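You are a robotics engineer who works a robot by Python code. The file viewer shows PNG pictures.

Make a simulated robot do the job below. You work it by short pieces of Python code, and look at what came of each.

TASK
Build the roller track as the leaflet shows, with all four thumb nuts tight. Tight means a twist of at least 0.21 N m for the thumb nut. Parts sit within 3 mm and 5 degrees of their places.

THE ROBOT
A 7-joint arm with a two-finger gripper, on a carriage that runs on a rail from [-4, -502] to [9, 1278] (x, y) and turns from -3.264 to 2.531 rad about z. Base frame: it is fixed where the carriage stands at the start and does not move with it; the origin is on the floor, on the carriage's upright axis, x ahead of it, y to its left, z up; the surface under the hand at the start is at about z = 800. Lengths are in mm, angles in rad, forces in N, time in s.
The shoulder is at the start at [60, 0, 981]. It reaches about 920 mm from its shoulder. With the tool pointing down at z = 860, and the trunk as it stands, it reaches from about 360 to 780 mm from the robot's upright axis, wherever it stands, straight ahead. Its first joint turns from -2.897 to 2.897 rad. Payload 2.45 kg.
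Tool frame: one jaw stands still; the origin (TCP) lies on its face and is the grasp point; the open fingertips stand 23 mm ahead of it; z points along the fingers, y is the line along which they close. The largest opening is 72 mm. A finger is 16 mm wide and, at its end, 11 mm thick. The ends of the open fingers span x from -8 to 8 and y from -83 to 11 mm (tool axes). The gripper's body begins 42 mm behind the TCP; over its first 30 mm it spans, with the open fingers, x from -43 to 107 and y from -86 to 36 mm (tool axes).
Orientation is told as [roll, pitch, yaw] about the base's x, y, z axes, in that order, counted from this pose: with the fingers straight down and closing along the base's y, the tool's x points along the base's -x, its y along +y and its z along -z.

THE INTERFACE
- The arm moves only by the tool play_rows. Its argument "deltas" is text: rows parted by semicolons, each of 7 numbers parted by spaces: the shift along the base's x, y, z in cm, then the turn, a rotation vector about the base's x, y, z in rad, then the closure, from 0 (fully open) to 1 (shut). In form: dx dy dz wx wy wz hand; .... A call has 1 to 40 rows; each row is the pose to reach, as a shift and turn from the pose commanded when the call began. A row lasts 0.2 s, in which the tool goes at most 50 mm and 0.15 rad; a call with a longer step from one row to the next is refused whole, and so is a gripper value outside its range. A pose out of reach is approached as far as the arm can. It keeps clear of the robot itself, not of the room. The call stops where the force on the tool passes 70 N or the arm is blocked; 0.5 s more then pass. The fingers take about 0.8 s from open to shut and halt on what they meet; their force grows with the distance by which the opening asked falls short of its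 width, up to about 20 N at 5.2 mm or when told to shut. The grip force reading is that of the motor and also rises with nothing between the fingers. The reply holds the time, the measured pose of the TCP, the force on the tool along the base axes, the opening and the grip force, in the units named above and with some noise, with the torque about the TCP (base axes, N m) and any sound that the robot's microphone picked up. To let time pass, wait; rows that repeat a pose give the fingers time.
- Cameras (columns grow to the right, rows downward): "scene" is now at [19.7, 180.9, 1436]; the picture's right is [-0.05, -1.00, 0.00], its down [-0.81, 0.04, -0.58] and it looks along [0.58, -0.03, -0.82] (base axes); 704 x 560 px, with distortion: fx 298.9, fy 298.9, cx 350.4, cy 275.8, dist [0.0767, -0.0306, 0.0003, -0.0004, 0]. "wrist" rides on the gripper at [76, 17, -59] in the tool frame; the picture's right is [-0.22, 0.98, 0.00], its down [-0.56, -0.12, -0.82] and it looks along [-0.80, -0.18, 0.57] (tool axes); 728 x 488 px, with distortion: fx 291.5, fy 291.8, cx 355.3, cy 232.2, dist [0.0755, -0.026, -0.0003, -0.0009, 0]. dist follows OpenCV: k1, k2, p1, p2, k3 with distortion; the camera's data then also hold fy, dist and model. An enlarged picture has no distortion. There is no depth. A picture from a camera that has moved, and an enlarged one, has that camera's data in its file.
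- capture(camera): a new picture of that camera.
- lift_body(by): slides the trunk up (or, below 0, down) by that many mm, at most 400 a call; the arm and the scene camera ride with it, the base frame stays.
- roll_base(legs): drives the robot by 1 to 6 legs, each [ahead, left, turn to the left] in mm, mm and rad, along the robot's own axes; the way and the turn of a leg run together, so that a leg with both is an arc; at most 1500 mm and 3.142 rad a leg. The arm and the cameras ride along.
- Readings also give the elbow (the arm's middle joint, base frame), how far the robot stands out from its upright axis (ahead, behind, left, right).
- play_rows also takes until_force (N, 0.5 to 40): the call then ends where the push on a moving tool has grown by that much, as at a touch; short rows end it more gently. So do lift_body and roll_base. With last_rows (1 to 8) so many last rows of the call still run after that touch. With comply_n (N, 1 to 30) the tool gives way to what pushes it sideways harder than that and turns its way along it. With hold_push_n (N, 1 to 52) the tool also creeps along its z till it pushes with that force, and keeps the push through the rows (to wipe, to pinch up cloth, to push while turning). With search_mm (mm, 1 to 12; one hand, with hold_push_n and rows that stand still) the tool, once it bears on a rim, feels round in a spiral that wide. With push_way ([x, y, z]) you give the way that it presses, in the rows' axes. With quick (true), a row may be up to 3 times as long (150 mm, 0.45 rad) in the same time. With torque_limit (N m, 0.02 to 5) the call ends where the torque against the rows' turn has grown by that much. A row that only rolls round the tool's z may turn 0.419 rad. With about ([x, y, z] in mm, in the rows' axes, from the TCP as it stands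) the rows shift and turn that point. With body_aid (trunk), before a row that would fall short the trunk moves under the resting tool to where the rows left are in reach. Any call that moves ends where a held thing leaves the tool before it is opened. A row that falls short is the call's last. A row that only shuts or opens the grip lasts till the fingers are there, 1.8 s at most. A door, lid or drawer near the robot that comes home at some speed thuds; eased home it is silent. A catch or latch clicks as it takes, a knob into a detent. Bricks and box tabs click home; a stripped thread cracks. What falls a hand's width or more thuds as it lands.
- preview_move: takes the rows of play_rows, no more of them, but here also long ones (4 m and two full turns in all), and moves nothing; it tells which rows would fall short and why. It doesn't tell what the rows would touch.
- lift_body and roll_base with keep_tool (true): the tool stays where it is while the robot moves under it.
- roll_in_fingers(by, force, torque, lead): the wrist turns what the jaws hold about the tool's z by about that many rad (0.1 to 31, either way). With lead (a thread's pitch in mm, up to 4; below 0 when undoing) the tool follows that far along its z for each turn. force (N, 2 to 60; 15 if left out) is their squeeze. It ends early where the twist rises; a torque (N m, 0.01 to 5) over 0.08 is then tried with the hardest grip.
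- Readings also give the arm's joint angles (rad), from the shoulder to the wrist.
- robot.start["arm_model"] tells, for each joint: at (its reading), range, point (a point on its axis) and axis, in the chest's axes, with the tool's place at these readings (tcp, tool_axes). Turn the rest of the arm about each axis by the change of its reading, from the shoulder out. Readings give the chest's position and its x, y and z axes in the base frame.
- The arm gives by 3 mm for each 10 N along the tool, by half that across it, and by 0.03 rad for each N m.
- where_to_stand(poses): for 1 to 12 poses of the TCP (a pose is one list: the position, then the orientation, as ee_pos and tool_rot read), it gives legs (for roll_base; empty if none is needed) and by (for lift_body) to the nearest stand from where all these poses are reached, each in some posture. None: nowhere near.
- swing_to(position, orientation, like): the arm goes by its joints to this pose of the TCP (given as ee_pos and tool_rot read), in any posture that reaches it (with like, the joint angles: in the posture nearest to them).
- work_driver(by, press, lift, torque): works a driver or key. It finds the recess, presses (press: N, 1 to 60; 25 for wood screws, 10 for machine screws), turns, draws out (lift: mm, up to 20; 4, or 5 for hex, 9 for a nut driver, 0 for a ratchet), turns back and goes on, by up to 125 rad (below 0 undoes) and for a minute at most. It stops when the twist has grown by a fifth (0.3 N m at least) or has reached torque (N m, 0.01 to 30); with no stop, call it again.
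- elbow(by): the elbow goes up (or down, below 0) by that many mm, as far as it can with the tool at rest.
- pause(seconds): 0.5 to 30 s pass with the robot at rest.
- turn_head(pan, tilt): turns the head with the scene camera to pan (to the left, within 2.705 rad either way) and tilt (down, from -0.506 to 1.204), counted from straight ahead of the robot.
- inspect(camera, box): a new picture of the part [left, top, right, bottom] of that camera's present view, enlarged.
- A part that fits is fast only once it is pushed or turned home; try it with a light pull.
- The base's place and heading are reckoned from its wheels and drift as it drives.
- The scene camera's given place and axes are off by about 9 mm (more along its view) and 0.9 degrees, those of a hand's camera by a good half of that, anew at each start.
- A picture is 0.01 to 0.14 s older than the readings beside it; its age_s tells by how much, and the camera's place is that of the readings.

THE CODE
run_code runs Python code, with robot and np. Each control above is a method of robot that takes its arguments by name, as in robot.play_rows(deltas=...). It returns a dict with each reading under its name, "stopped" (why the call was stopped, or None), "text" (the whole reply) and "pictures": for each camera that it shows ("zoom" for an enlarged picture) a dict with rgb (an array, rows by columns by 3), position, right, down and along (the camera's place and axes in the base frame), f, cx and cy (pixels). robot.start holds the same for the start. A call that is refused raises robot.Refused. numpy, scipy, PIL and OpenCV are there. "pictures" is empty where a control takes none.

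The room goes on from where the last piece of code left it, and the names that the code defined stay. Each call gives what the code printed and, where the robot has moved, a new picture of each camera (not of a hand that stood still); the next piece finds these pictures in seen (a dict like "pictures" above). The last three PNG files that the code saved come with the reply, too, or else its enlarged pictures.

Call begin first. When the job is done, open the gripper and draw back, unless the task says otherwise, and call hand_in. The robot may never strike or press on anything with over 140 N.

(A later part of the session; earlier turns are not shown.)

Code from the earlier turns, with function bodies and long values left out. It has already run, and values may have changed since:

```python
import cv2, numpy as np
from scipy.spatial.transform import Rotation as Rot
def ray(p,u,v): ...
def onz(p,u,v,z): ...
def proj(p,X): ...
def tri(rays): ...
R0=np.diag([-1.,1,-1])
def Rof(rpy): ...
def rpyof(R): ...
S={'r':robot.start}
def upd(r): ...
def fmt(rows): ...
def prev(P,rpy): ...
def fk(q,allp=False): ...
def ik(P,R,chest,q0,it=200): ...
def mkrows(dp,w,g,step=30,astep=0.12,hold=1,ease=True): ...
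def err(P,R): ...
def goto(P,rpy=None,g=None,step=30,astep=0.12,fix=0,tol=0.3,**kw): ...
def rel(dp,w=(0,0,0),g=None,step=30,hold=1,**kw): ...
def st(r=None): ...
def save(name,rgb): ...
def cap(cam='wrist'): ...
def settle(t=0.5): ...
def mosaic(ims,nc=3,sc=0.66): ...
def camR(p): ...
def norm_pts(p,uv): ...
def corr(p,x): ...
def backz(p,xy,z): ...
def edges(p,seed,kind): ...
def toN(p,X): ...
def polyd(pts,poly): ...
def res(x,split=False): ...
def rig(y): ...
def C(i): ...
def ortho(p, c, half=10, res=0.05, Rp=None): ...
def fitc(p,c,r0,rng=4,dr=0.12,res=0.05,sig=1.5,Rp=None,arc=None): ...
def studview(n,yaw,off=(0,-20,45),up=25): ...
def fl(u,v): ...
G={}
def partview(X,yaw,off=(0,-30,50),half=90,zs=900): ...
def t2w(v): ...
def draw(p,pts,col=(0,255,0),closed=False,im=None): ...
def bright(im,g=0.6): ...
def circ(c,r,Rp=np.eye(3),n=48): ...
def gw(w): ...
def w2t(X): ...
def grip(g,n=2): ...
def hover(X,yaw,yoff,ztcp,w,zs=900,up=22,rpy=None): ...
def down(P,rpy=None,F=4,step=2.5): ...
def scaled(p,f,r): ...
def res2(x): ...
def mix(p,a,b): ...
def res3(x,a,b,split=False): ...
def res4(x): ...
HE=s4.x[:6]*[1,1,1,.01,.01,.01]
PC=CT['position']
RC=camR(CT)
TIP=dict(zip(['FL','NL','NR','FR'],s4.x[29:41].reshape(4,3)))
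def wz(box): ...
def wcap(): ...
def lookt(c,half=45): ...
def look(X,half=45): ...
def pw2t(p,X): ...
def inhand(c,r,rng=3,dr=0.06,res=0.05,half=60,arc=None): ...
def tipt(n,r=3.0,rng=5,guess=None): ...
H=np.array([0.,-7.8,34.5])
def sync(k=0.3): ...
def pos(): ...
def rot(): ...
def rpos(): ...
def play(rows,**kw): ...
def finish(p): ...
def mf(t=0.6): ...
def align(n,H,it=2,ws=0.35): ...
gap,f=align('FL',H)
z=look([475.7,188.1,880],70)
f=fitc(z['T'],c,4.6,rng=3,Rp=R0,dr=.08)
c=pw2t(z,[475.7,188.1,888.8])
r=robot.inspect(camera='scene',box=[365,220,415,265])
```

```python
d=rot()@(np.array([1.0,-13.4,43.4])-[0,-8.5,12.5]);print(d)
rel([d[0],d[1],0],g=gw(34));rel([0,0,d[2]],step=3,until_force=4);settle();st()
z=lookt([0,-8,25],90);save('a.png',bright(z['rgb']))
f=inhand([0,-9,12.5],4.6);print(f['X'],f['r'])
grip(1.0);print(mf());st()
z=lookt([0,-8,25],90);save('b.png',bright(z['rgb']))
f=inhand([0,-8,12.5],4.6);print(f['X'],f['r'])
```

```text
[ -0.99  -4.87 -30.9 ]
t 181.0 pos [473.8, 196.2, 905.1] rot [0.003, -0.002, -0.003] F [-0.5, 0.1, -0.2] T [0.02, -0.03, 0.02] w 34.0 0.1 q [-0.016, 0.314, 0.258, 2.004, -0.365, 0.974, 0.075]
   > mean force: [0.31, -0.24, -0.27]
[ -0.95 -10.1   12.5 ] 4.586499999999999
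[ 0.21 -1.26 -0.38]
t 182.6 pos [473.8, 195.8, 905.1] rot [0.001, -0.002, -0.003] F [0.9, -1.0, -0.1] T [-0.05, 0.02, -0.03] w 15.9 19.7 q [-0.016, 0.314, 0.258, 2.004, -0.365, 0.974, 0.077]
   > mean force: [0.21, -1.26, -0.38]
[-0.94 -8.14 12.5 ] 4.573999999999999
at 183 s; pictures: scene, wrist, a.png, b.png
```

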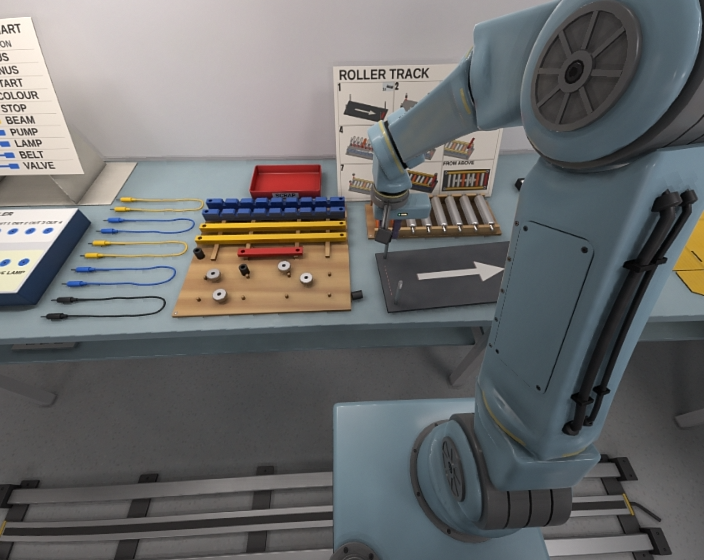

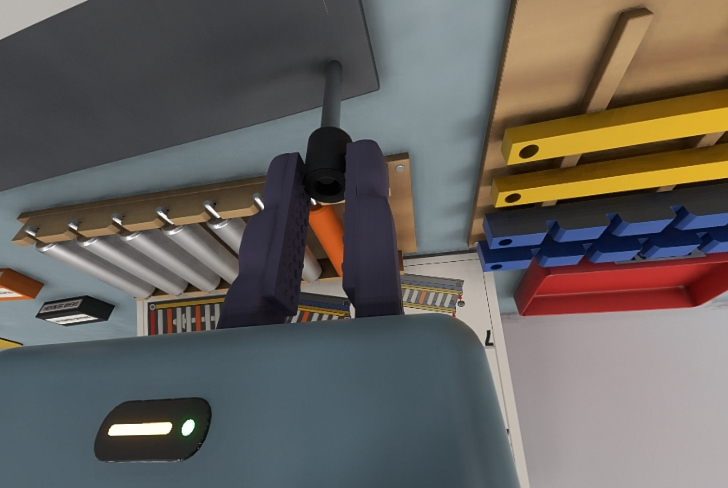

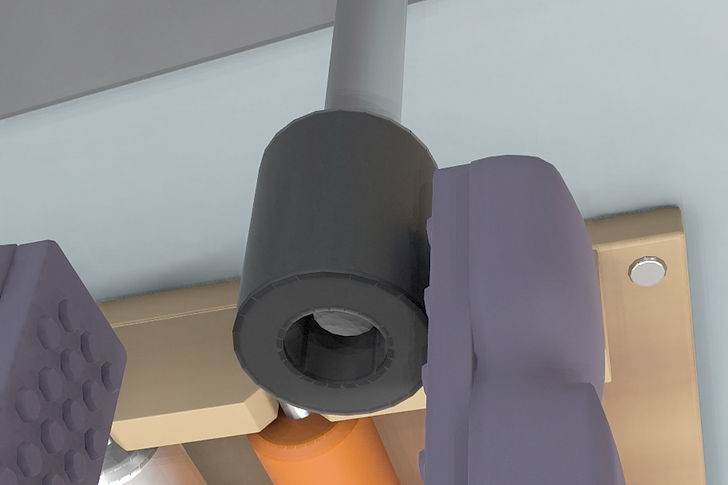

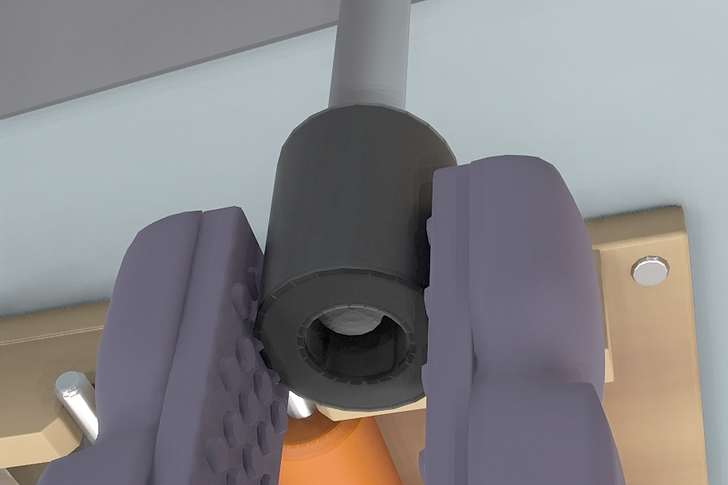

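```python
rel([0,-0.3,0]);print(mf())
r=rel([0,0,-8],step=1,until_force=4);print(mf());st()
if not r['stopped']:
    r=rel([0,0,-(pos()[2]-851.5)],step=3,until_force=5);print(mf());st()
```

```text
[-0.04 -1.25 -0.29]
STOPPED: stopped in row 4: the force on the tool changed by as much as was asked; the commanded pose now lies on the row's line, as far along as the tool got
[ 0.01 -0.31  0.29]
t 185.6 pos [474.0, 195.8, 905.0] rot [0.003, -0.002, -0.003] F [0.1, -0.1, 0.1] T [0.01, 0.02, 0.04] w 15.9 19.3 q [-0.016, 0.316, 0.258, 2.004, -0.365, 0.974, 0.075]
   > mean force: [0.01, -0.31, 0.29]
at 186 s; pictures: scene, wrist
```

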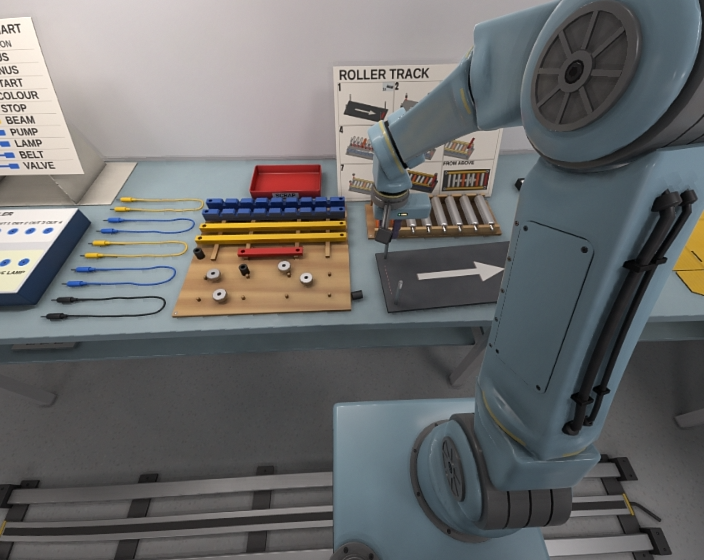

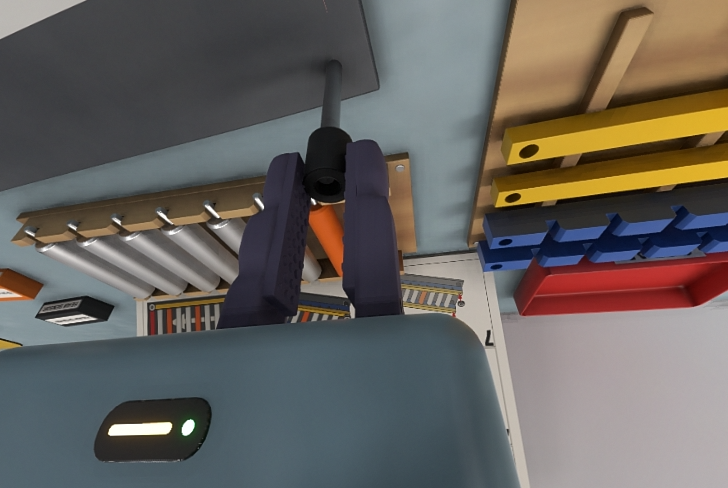

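```python
rel([0,0,1.5]);print(mf())
def probe(ax,lim=3.0,stp=0.5,Fm=1.5):
    out=[];e=np.eye(3)[ax];cur=0
    for sg in (-1,1):
        for i in range(14):
            rel(e*sg*stp,hold=0);cur+=sg*stp;F=mf(0.5);out.append((cur,F[ax]));print(ax,cur,F,rpos())
            if -sg*F[ax]>Fm or sg*cur>=lim: break
    return cur,out
cur,out=probe(0)
```

```text
[-0.08  0.13  0.08]
0 -0.5 [-0.09 -0.1  -0.42] [474.1 194.4 905.1]
0 -1.0 [ 0.63 -0.63  0.22] [473.6 194.8 905.9]
0 -1.5 [ 2.21 -0.75  0.  ] [473.2 194.5 905.9]
0 -1.0 [ 0.78 -0.37  0.13] [473.3 194.5 905.9]
0 -0.5 [-0.21  0.07  0.11] [474.7 194.7 905.5]
0 0.0 [-0.11 -0.22 -0.08] [474.7 194.7 905.5]
0 0.5 [-1.59 -0.02 -0.07] [476.5 194.3 906.3]
at 193 s; pictures: scene, wrist
```

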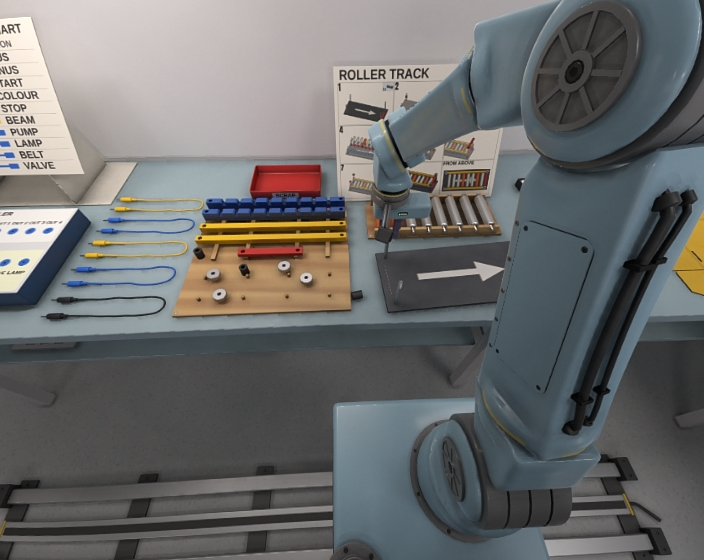

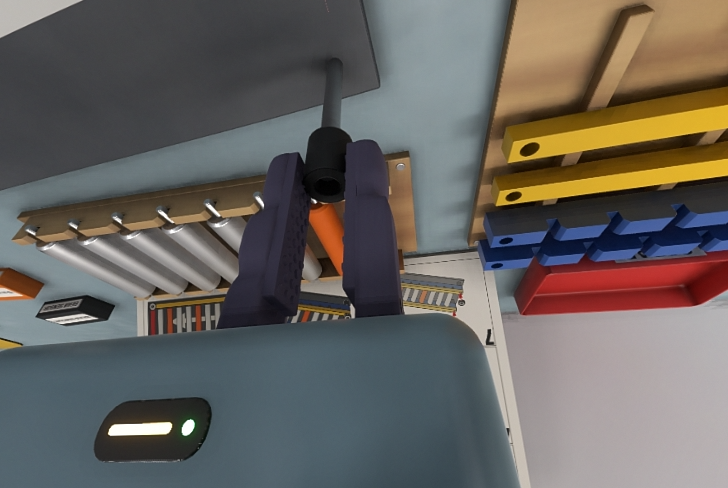

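```python
rel([-0.9,0,0],hold=0);print(mf())
cur,out=probe(1)
```

```text
[ 0.2  -0.01  0.02]
1 -0.5 [ 0.49 -0.07 -0.36] [474.9 194.2 905.3]
1 -1.0 [-0.34  0.03 -0.16] [475.2 192.1 906.2]
1 -1.5 [-0.03  1.93 -0.15] [475.2 191.7 906.2]
1 -1.0 [ 0.19  2.12 -0.35] [475.2 191.7 906.2]
1 -0.5 [0.84 0.72 0.12] [474.2 193.7 906.1]
1 0.0 [-0.02  0.09  0.07] [474.3 194.9 906. ]
1 0.5 [-0.12  0.1  -0.15] [474.4 194.9 906. ]
1 1.0 [ 0.41 -2.52 -0.07] [473.9 195.4 905.9]
at 202 s; pictures: scene, wrist
```

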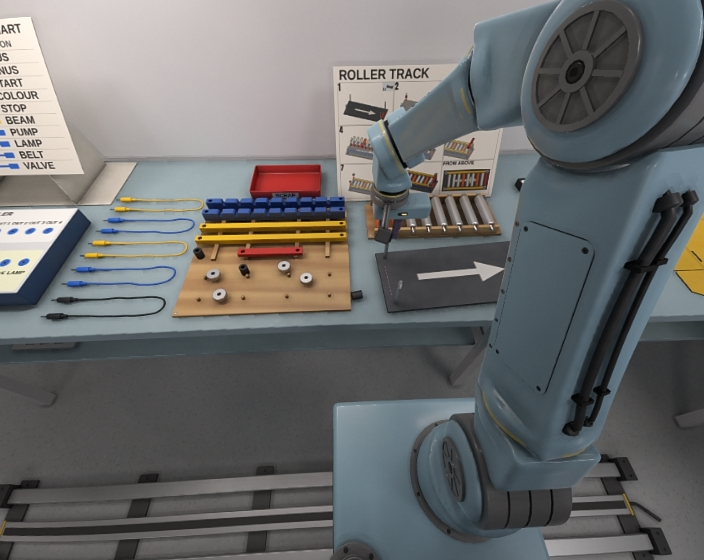

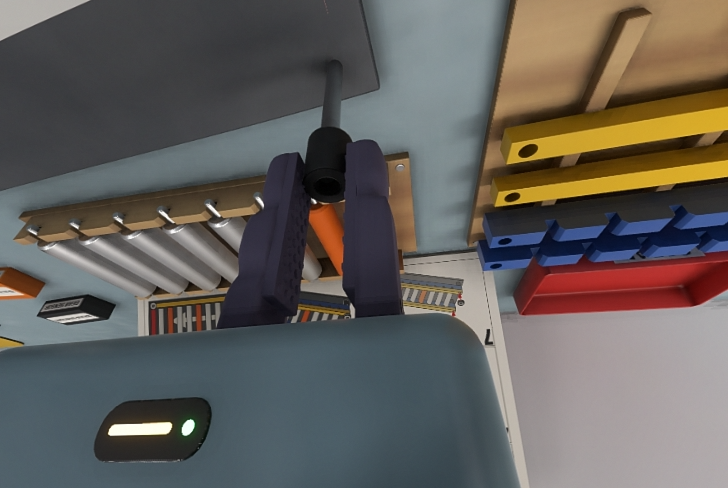

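```python
rel([0,-1.2,0],hold=0);print(mf(),rpos())
r=rel([0,0,-8],step=1,until_force=4);print(mf());st()
z=lookt([0,-8,25],90);save('b.png',bright(z['rgb']))
```

```text
[ 0.39 -1.05 -0.17] [473.9 195.3 905.9]
STOPPED: stopped in row 5: the force on the tool changed by as much as was asked; the commanded pose now lies on the row's line, as far along as the tool got
[0.26 0.08 0.29]
t 204.7 pos [475.9, 194.5, 904.5] rot [0.0, -0.001, -0.005] F [0.8, 0.3, 0.5] T [0.02, 0.05, -0.03] w 15.9 20.0 q [-0.016, 0.314, 0.257, 2.004, -0.363, 0.974, 0.073]
   > mean force: [0.26, 0.08, 0.29]
at 205 s; pictures: scene, wrist, b.png
```

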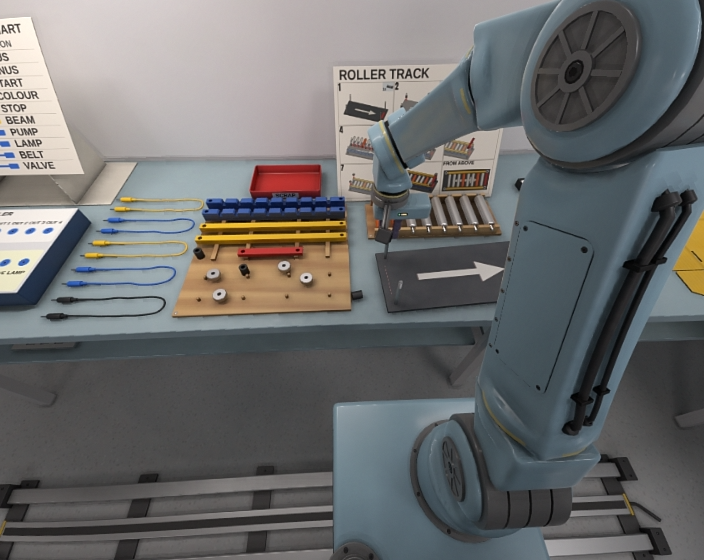

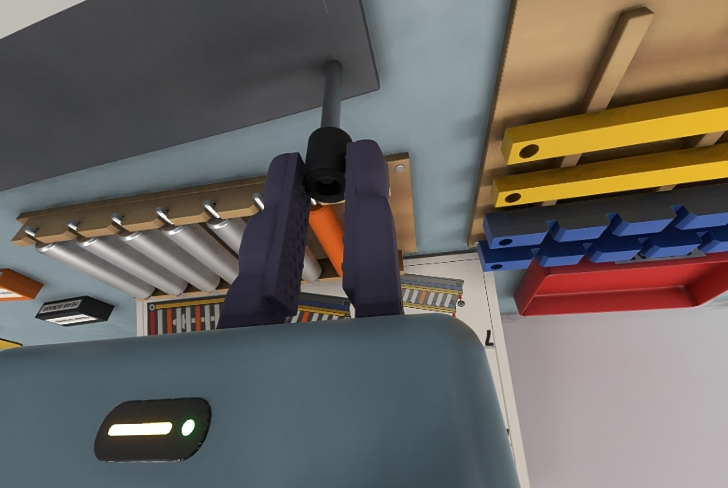

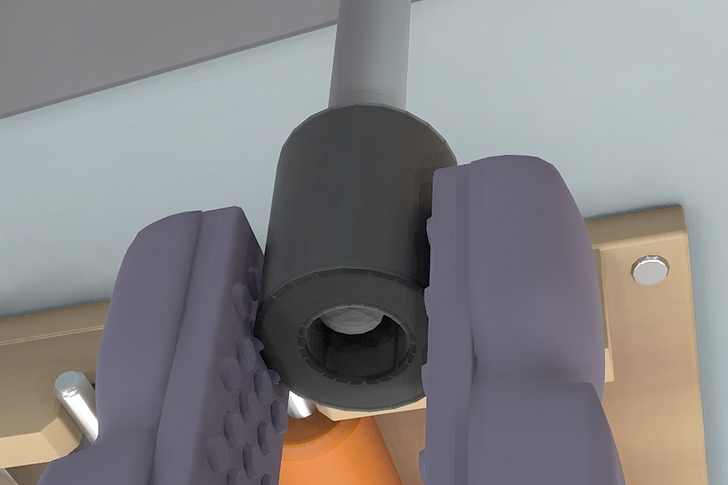

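```python
r=play([[0,0,0,0,0,0,1.0]]*3,hold_push_n=5,search_mm=2);st();print(mf())
z=lookt([0,-8,25],90);save('b.png',bright(z['rgb']))
```

```text
t 213.1 pos [475.8, 193.0, 847.4] rot [0.0, -0.003, -0.005] F [0.4, -1.5, 6.1] T [-0.03, 0.02, -0.03] w 15.9 19.5 q [-0.038, 0.41, 0.23, 2.073, -0.349, 0.778, 0.166]
   > mean force: [-0.29, 0.02, 0.63]
   > joints allow a turn about the tool's z of: [5.236, -3.84]
   > the tool went since the first touch: [0.2, -1.0, -57.8]
[-0.08 -0.37  5.94]
at 214 s; pictures: scene, wrist, b.png
```

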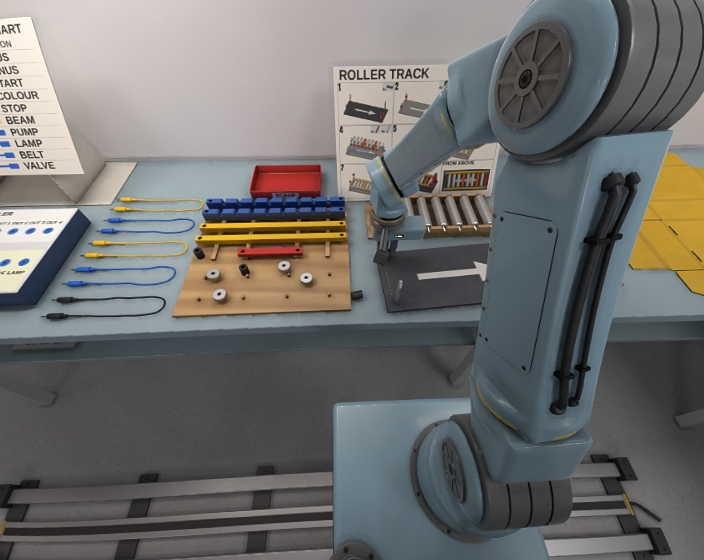

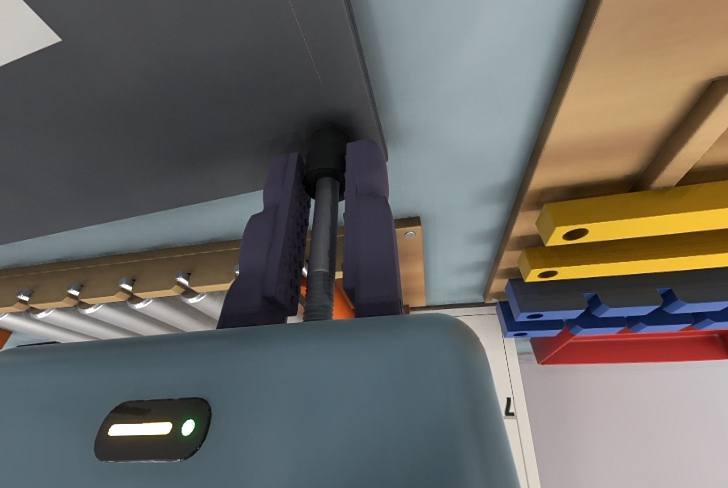

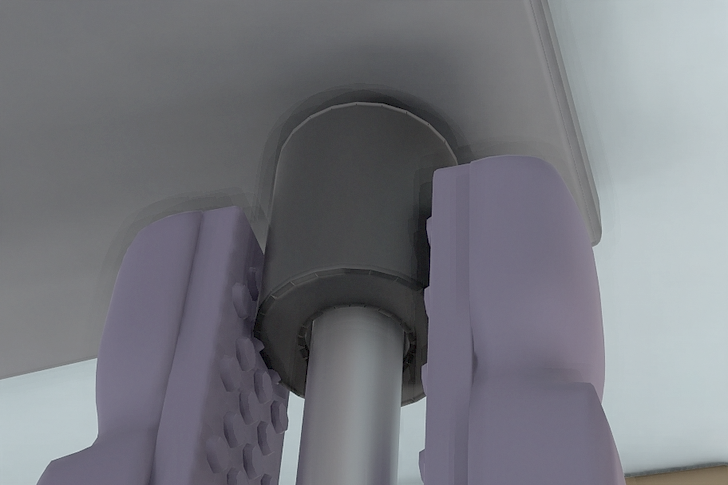

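```python
rel([0,0,2.5],hold=0);grip(gw(34));rel([0,2,0]);rel([0,0,85],step=15);settle();st()
z=look([475.7,188,830],80);save('a.png',bright(z['rgb'])[::-1,::-1])
def hover(X,yaw,yoff,ztcp,w,zs=900,up=22,rpy=None):
    rpy=[0,0,yaw] if rpy is None else rpy
    R=Rof(rpy);P=np.array(X,float)-R@np.array([0,yoff,0.]);P[2]=ztcp+up
    if np.linalg.norm((P-pos())[:2])>6:
        if pos()[2]<zs-3: goto([pos()[0],pos()[1],zs])
        goto([P[0],P[1],max(zs,P[2])],rpy,g=gw(w))
    goto(P,rpy,g=gw(w));settle()
def pick_spacer(X,yaw=0):
    X=np.array(X,float);X[2]=830.2
    hover(X,yaw,-11,842,34,zs=935)
    z=look(X,70);f=fitc(z['T'],pw2t(z,X),4.6,rng=6,dr=0.06,Rp=R0);print('hover',f['X'],f['r'])
    ims=[bright(f['im'])]
    assert abs(f['r']-4.6)<0.2
    d=z['R']@(f['X']-[0,-11,12]);rel([d[0],d[1],0])
    r=rel([0,0,d[2]],step=3,until_force=4);settle();assert not r['stopped']
    f=inhand([0,-11,12.5],4.6);print('down',f['X'],f['r'])
    d=rot()@(f['X']-[0,-9.5,12.5]);rel([d[0],d[1],0])
    grip(1.0);rel([0,0,20],step=7);goto([pos()[0],pos()[1],960]);settle();st()
    f=inhand([0,-8,12.5],4.6);print('held',f['X'],f['r']);ims.append(bright(f['im']));save('m.png',mosaic(ims,2,1));save('b.png',bright(f['z']['rgb']))
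    return np.r_[f['X'][:2],34.5]
H=pick_spacer(G['s2'])
```

```text
t 218.2 pos [475.9, 194.9, 931.6] rot [0.0, -0.003, -0.005] F [-0.1, -0.1, 0.8] T [0.01, -0.02, 0.01] w 33.9 0.0 q [-0.019, 0.278, 0.251, 1.962, -0.372, 1.066, 0.028]
   > mean force: [-0.12, 0.26, 0.1]
hover [  2.49 -13.82  33.96] 4.586499999999999
down [ -1.25 -11.55  12.5 ] 4.636499999999999
t 231.7 pos [449.0, 509.6, 958.4] rot [0.001, 0.0, 0.004] F [-0.3, -1.0, 0.1] T [0.0, 0.0, -0.01] w 16.9 20.0 q [-0.625, 0.579, 0.314, 1.379, -0.592, 1.433, 0.536]
   > mean force: [-0.12, -0.01, -0.09]
held [-1.16 -9.39 12.5 ] 4.723999999999998
at 232 s; pictures: scene, wrist, a.png, m.png, b.png
```

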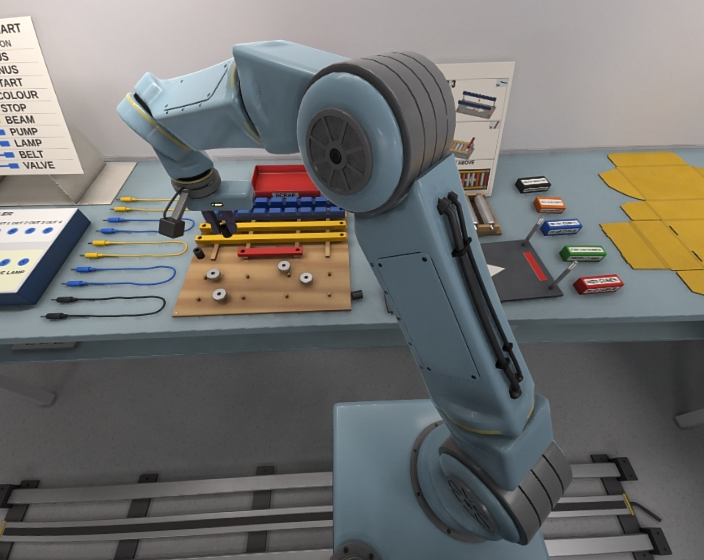

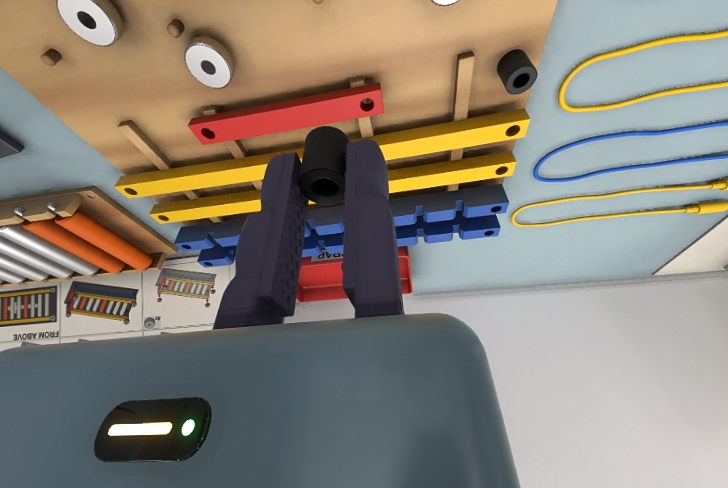

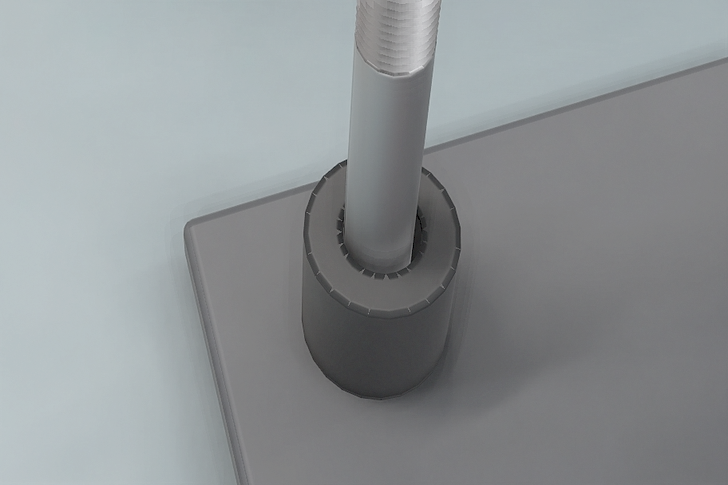

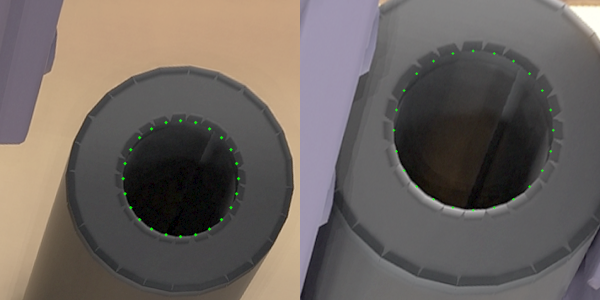

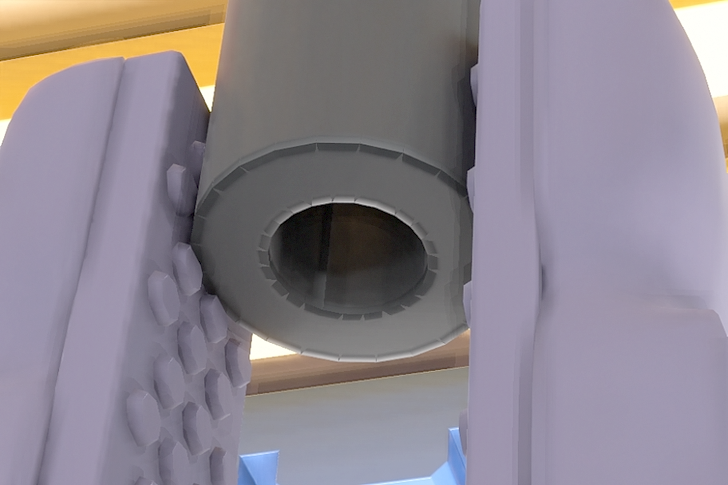

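```python
def spacer_pose(zg=12.5):
    z=lookt([0,-8,zg+12],70);T=z['T']
    f=fitc(T,[0,-8.3,zg],4.6,rng=4,dr=0.07,Rp=R0);top=scaled(T,f,4.58)
    b=fitc(T,top+[0,0,21.3],9.0,rng=3,dr=0.004,res=0.05,Rp=R0,arc=(np.pi-1.5,np.pi+0.5))
    print('top',top,'bottom',b['X'],b['r'],'w',S['r']['gripper_width'])
    return top,b['X'],[bright(f['im']),bright(b['im'])]
top,bot,ims=spacer_pose();save('m.png',mosaic(ims,2,1))
```

```text
top [ 1.1  -8.53 10.19] bottom [ 1.67 -8.32 31.49] 8.9265 w 16.9
at 232 s; pictures: m.png
```

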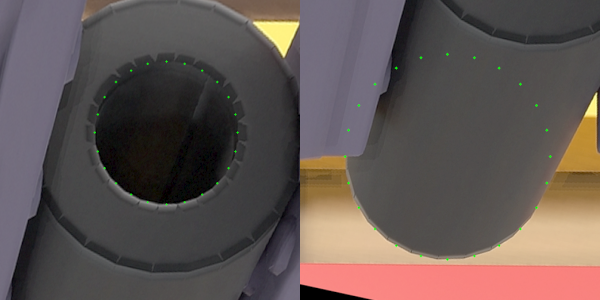

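```python
def put_spacer(n,H,yaw=0):
    R=Rof([0,0,yaw]);P=TIP[n]-R@(H+[0,0,23])
    goto([pos()[0],pos()[1],965]);goto([P[0],P[1],965],[0,0,yaw]);goto(P,[0,0,yaw])
    gap,f=align(n,H)
    rel([0,0,-(gap-5)],step=10)
    zend=TIP[n][2]-37.5
    r=rel([0,0,-30],step=1.5,until_force=3.5);print(mf(),rpos(),'depth',TIP[n][2]-(rpos()[2]-H[2]))
    if r['stopped']:
        r=play([[0,0,0,0,0,0,S['g']]]*3,hold_push_n=4,search_mm=2.5);st()
        rel([0,0,2.5],hold=0)
    else:
        r=rel([0,0,zend-pos()[2]],step=3,until_force=5);print(mf(),rpos())
    return rpos()[2]<zend+4
def letgo(w=34,up=90):
    grip(gw(w));rel(rot()@[0,2,0]);rel([0,0,up],step=15);settle();st()
H=np.array([1.4,-8.4,32.])
ok=put_spacer('FR',H);print(ok)
if ok:
    letgo();z=look(TIP['FR']-[0,0,60],80);save('a.png',bright(z['rgb'])[::-1,::-1])
```

```text
tip [ 2.57 -8.34 54.77] [ 1.12 -8.9  57.23] move [ -0.68  -0.18 -23.63]
tip [ 1.23 -8.49 55.39] [ 0.04 -8.93 57.37] move [  0.57  -0.3  -24.09]
STOPPED: stopped in row 19: the force on the tool changed by as much as was asked; the commanded pose now lies on the row's line, as far along as the tool got
[-0.31 -0.25  0.25] [ 499.5 -133.6  912. ] depth 19.171118602275214
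t 254.9 pos [499.8, -135.5, 857.9] rot [-0.003, 0.001, -0.001] F [-0.7, 0.8, -0.6] T [-0.02, -0.03, -0.01] w 16.9 20.2 q [0.51, 0.522, 0.031, 1.806, -0.278, 0.948, -0.716]
   > mean force: [-0.05, -0.2, 0.37]
   > joints allow a turn about the tool's z of: [5.76, -2.793]
   > the tool went since the first touch: [-0.3, -0.3, -54.8]
True
t 259.1 pos [498.9, -133.1, 949.3] rot [-0.003, 0.001, -0.001] F [-0.3, -0.3, 0.6] T [-0.04, -0.02, -0.01] w 34.0 0.0 q [0.506, 0.407, 0.028, 1.686, -0.358, 1.232, -0.812]
   > mean force: [0.0, 0.22, -0.32]
at 259 s; pictures: scene, wrist, a.png
```

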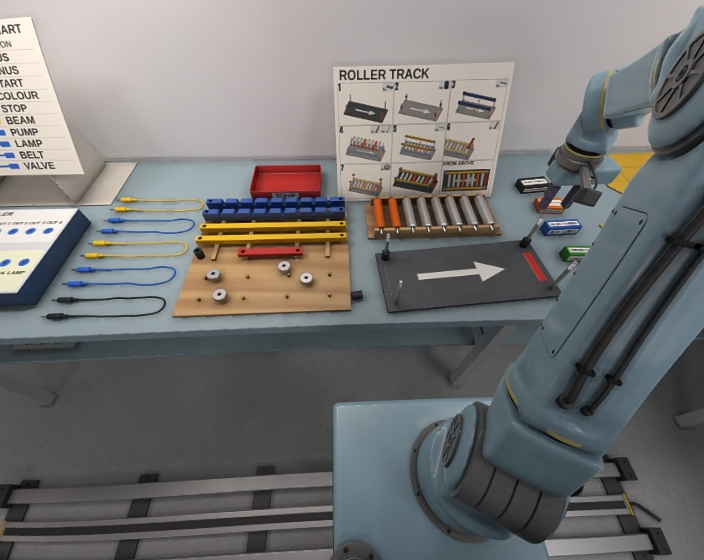

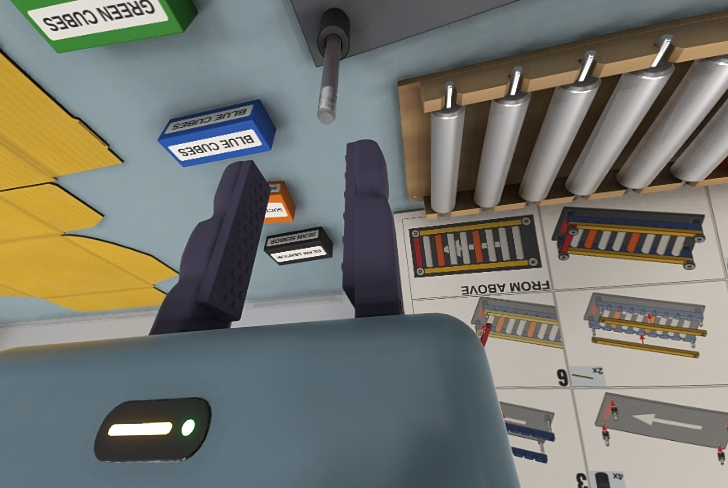

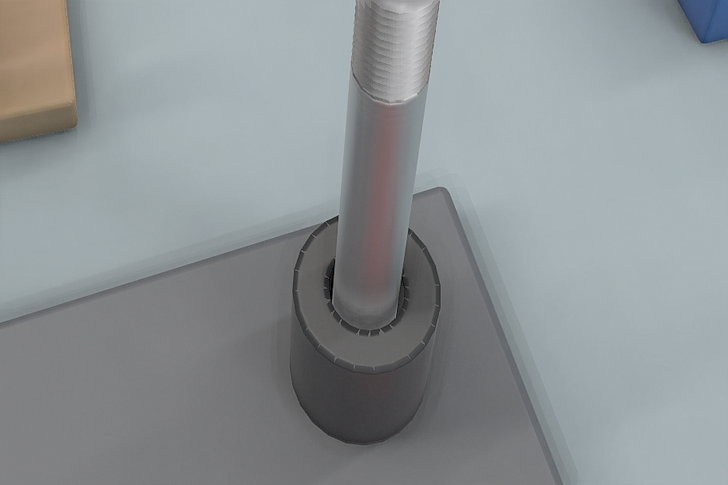

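```python
goto([460,100,965],[0,0,0]);
H=pick_spacer(G['s3']-[1,2,0],0.15)
top,bot,ims=spacer_pose();save('m.png',mosaic(ims,2,1))
```

```text
hover [  5.12 -12.94  33.78] 4.548999999999999
down [ -1.84 -12.39  12.5 ] 4.623999999999999
t 276.8 pos [498.6, 620.1, 961.5] rot [0.002, 0.004, 0.148] F [-0.3, 0.1, 0.6] T [0.0, 0.01, 0.04] w 16.8 20.1 q [-0.813, 0.979, 0.22, 0.583, -0.81, 1.944, 0.152]
   > mean force: [0.06, 0.03, -0.12]
held [-0.21 -8.89 12.5 ] 4.636499999999999
top [ 0.73 -8.53 11.54] bottom [ 0.75 -8.38 32.84] 9.0015 w 16.8
at 277 s; pictures: scene, wrist, b.png, m.png
```

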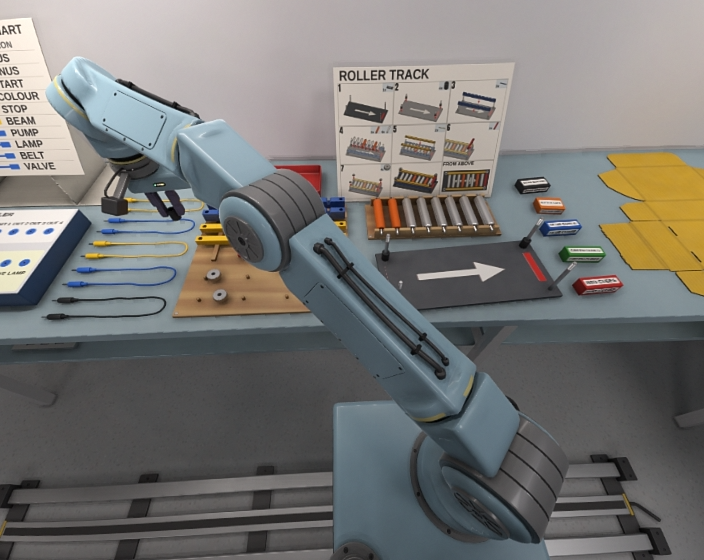

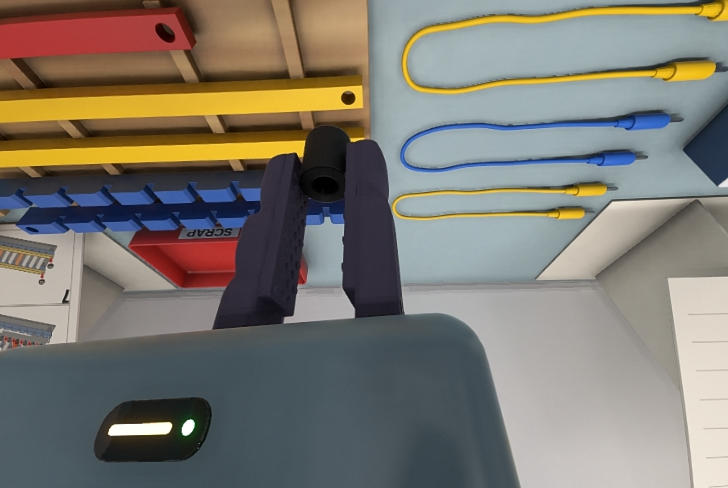

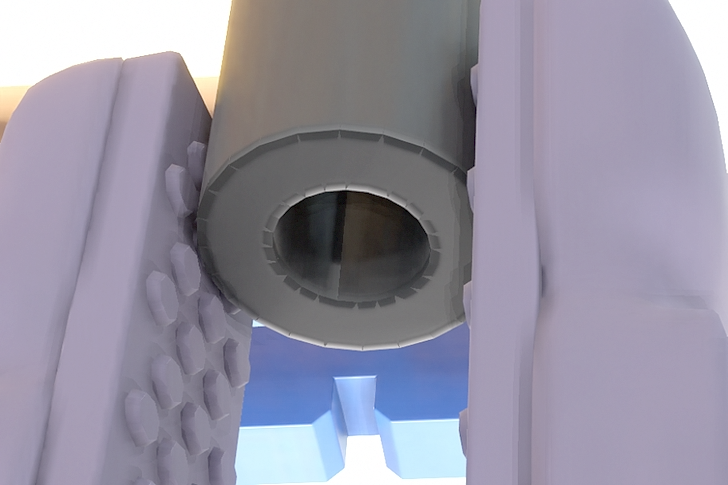

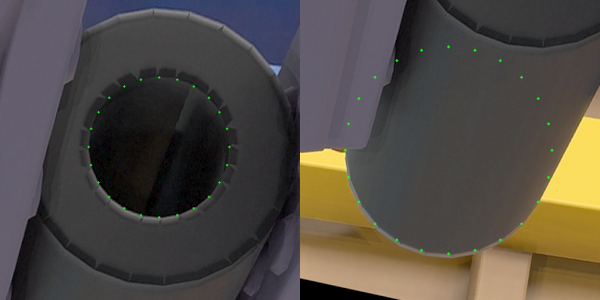

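```python
goto([440,400,965],[0,0,0])
ok=put_spacer('NR',np.array([0.75,-8.45,33.3]));print(ok)
if ok:
    letgo();z=look(TIP['NR']-[0,0,60],80);save('a.png',bright(z['rgb'])[::-1,::-1])
```

```text
tip [ 0.9  -9.59 56.17] [ 0.61 -9.71 56.66] move [ -0.05  -1.16 -23.04]
tip [ 0.65 -8.64 56.55] [ 0.36 -8.75 57.04] move [  0.21  -0.18 -23.42]
STOPPED: stopped in row 6: the force on the tool changed by as much as was asked; the commanded pose now lies on the row's line, as far along as the tool got
[-0.48  0.23  0.38] [ 376.2 -143.7  931.3] depth -0.16579148351161166
t 305.3 pos [376.0, -143.3, 864.0] rot [0.002, 0.001, -0.004] F [0.5, 0.0, -0.3] T [0.01, 0.01, 0.01] w 16.8 19.8 q [0.482, 0.33, -0.213, 2.142, -0.096, 0.792, -0.97]
   > mean force: [-1.03, 0.21, 0.72]
   > joints allow a turn about the tool's z of: [6.283, -2.967]
   > the tool went since the first touch: [-0.6, -0.4, -50.7]
False
at 306 s; pictures: scene, wrist, 428_zoom.png, 431_zoom.png
```

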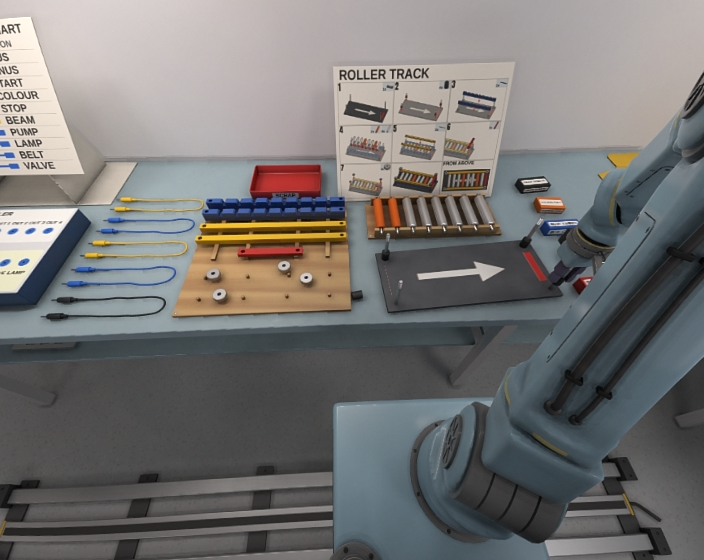

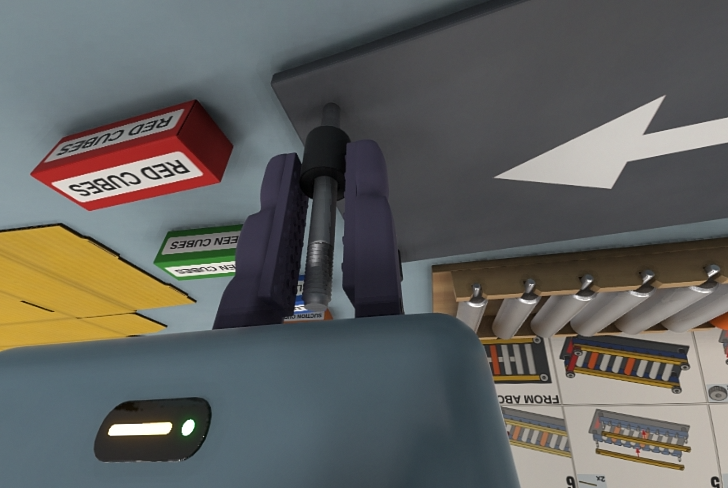

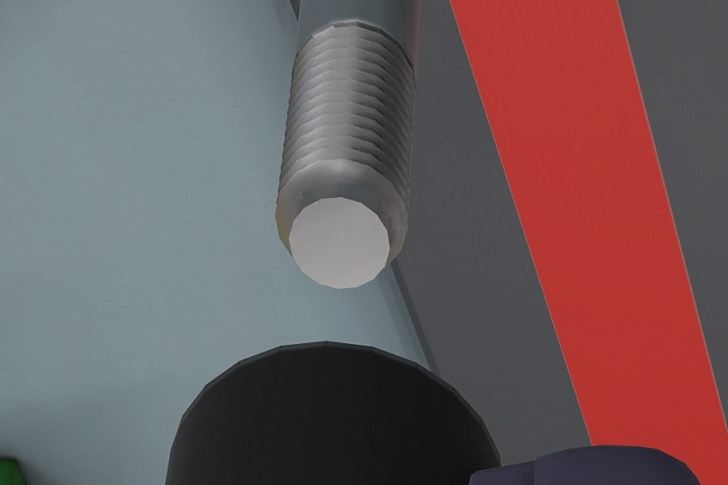

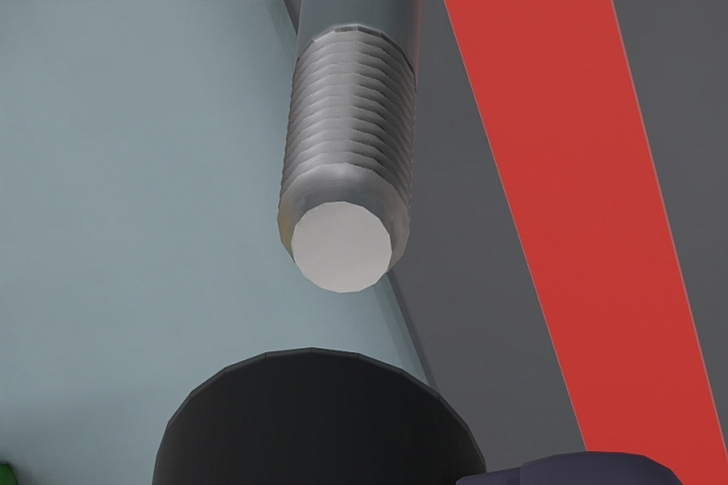

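```python
r=rel([0,0,860.5-pos()[2]],step=2,until_force=4)
letgo();z=look(TIP['NR']-[0,0,65],80);save('a.png',bright(z['rgb'])[::-1,::-1])
L0=np.array([372,257,809.])
goto([pos()[0],pos()[1],965]);goto([385,300,965],[0,0,0],g=0.0);goto([392,290,880]);settle();st()
LA=look(L0,80);save('b.png',bright(LA['rgb']))
save('c.png',bright(ortho(LA,L0,35,0.1)))
```

```text
t 310.8 pos [374.7, -140.3, 949.5] rot [0.003, -0.001, -0.004] F [-0.1, -0.4, -0.7] T [0.02, 0.01, 0.0] w 34.0 0.1 q [0.452, 0.188, -0.227, 2.023, -0.244, 1.098, -1.0]
   > mean force: [0.07, -0.29, 0.06]
t 317.2 pos [389.8, 288.7, 879.9] rot [-0.001, 0.0, 0.001] F [0.1, 0.0, -1.1] T [0.03, 0.0, -0.04] w 71.7 0.0 q [-0.265, 0.269, 0.302, 2.178, -0.342, 0.827, 0.433]
   > mean force: [-0.12, 0.05, -0.21]
at 317 s; pictures: scene, wrist, a.png, b.png, c.png
```

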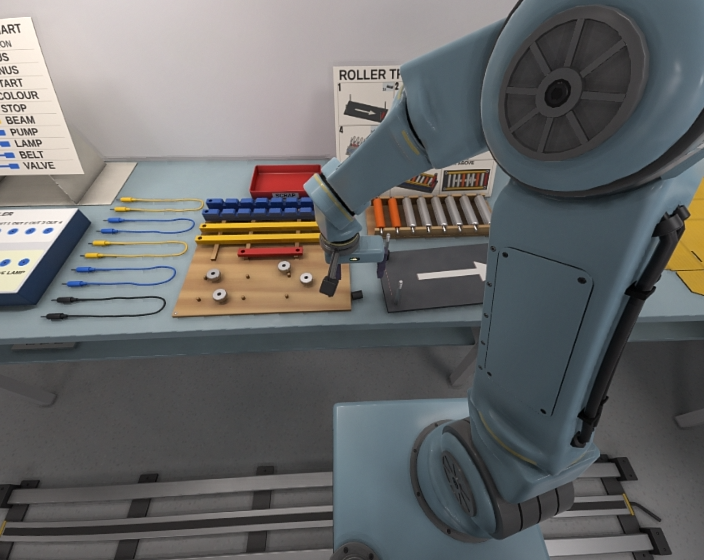

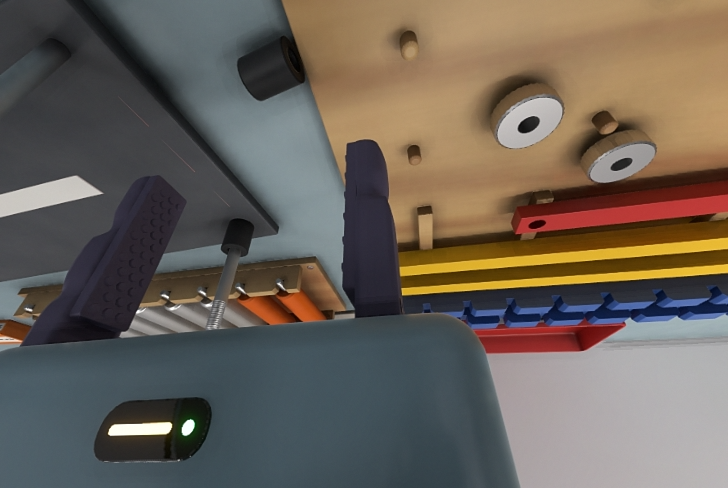

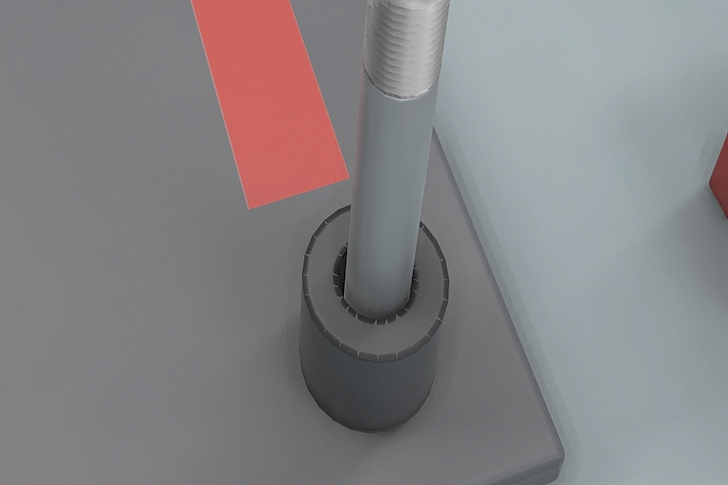

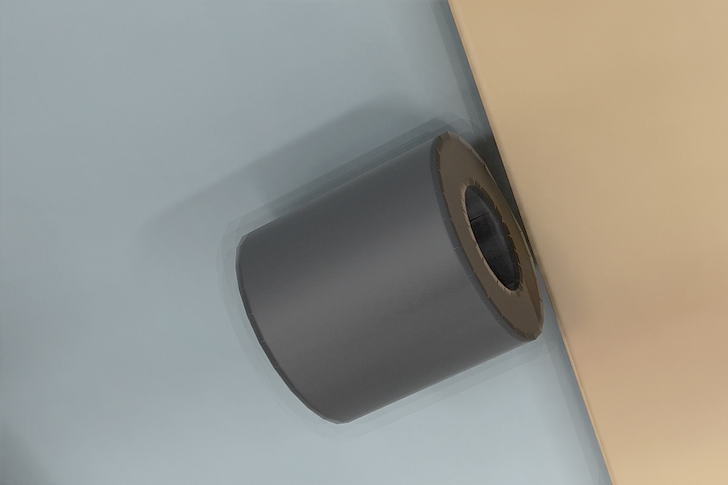

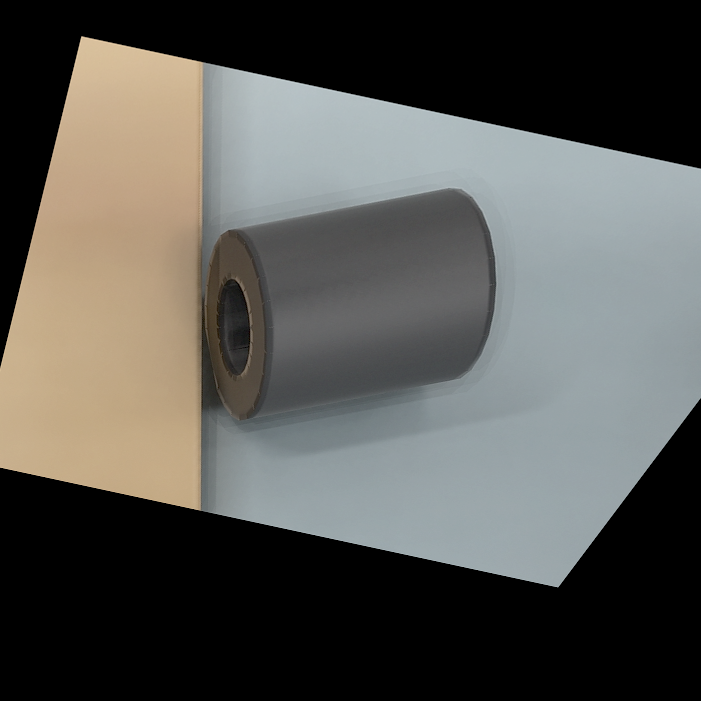

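```python
L0=np.array([376.6,257,809.3]);yawL=1.757;bL=np.radians(42)
RL=Rof([0,bL,yawL]);cL=np.array([-3.0,-10.5,17.4]);PL=L0-RL@cL;print(PL)
chest=np.array(S['r']['chest position']);q0=np.array(S['r']['joint angles'])
def chk(P,R,q0):
    q,e=ik(P,R,chest,q0);p,Rr,Ps,As=fk(q,True);print(np.round(P),q,round(e,4),'j5,j6,j7 pts',(Ps[4:]+chest).round().tolist());return q
q=chk(PL+[0,0,80],Rof([0,0,yawL]),q0);q=chk(PL+[0,0,80],RL,q);q=chk(PL,RL,q);q1=chk(PL+[0,0,130],RL,q)
for yw in [1.757,2.2,1.2,0.6]:
    print(yw);q=q1
    for pit in [0.3,-0.2,-0.6]: q,e=ik(PL+[0,0,130],Rof([0,pit,yw]),chest,q)
    Rp=Rof([0,bL-np.pi/2,yw])
    q=chk(TIP['NL']+[0,0,30]-Rp@cL,Rp,q);q=chk(TIP['NL']+[0,0,-28]-Rp@cL,Rp,q)
print(prev(PL,[0,bL,yawL])['text'])
```

```text
[364.54 264.31 824.24]
[365. 264. 904.] [ 0.09  0.18  0.65  2.25 -0.39  0.88 -1.32] 0.0 j5,j6,j7 pts [[246.0, 171.0, 1246.0], [365.0, 264.0, 1086.0], [365.0, 264.0, 1016.0]]
[365. 264. 904.] [-0.37  0.38  0.51  2.15 -1.2   1.58 -0.89] 0.0 j5,j6,j7 pts [[276.0, 261.0, 1210.0], [342.0, 384.0, 1039.0], [351.0, 338.0, 987.0]]
[365. 264. 824.] [-0.4   0.56  0.49  2.21 -1.26  1.42 -0.62] 0.0 j5,j6,j7 pts [[316.0, 282.0, 1153.0], [342.0, 384.0, 959.0], [351.0, 338.0, 907.0]]
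[365. 264. 954.] [-0.36  0.28  0.52  2.08 -1.2   1.7  -1.06] 0.0 j5,j6,j7 pts [[253.0, 249.0, 1239.0], [342.0, 384.0, 1089.0], [351.0, 338.0, 1037.0]]
1.757
[345. 162. 928.] [ 0.53  0.17  0.34  2.38  0.43  1.33 -2.88] 0.0 j5,j6,j7 pts [[247.0, 44.0, 1232.0], [370.0, 29.0, 1050.0], [360.0, 81.0, 1003.0]]
[345. 162. 870.] [ 0.51  0.32  0.33  2.45  0.55  1.12 -2.95] 0.0 j5,j6,j7 pts [[284.0, 25.0, 1195.0], [370.0, 29.0, 992.0], [360.0, 81.0, 945.0]]
2.2
[353. 160. 928.] [ 0.52  0.3   0.45  2.21  0.07  1.53 -3.  ] 0.0001 j5,j6,j7 pts [[296.0, 40.0, 1222.0], [432.0, 51.0, 1050.0], [402.0, 93.0, 1003.0]]
[353. 160. 870.] [ 0.48  0.43  0.43  2.27  0.14  1.31 -2.99] 0.0 j5,j6,j7 pts [[328.0, 27.0, 1184.0], [432.0, 51.0, 992.0], [402.0, 93.0, 945.0]]
1.2
[337. 169. 928.] [ 0.31 -0.01  0.06  2.57  0.94  1.06 -2.72] 0.0785 j5,j6,j7 pts [[181.0, 70.0, 1243.0], [299.0, 40.0, 1059.0], [320.0, 88.0, 1013.0]]
[337. 169. 870.] [ 0.4   0.17  0.16  2.57  1.19  0.95 -3.  ] 0.2227 j5,j6,j7 pts [[237.0, 49.0, 1215.0], [323.0, 34.0, 1013.0], [347.0, 81.0, 967.0]]
0.6
[334. 179. 928.] [-1.42 -0.62 -0.97  2.57  1.2  -0.38 -1.41] 0.4405 j5,j6,j7 pts [[144.0, -55.0, 1219.0], [267.0, 91.0, 1109.0], [320.0, 119.0, 1073.0]]
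[334. 179. 870.] [-1.69 -0.76 -1.27  2.57  0.98 -0.69 -1.15] 0.656 j5,j6,j7 pts [[207.0, -91.0, 1173.0], [302.0, 75.0, 1064.0], [360.0, 98.0, 1032.0]]
every row is in reach
at 317 s; pictures: scene, wrist
```

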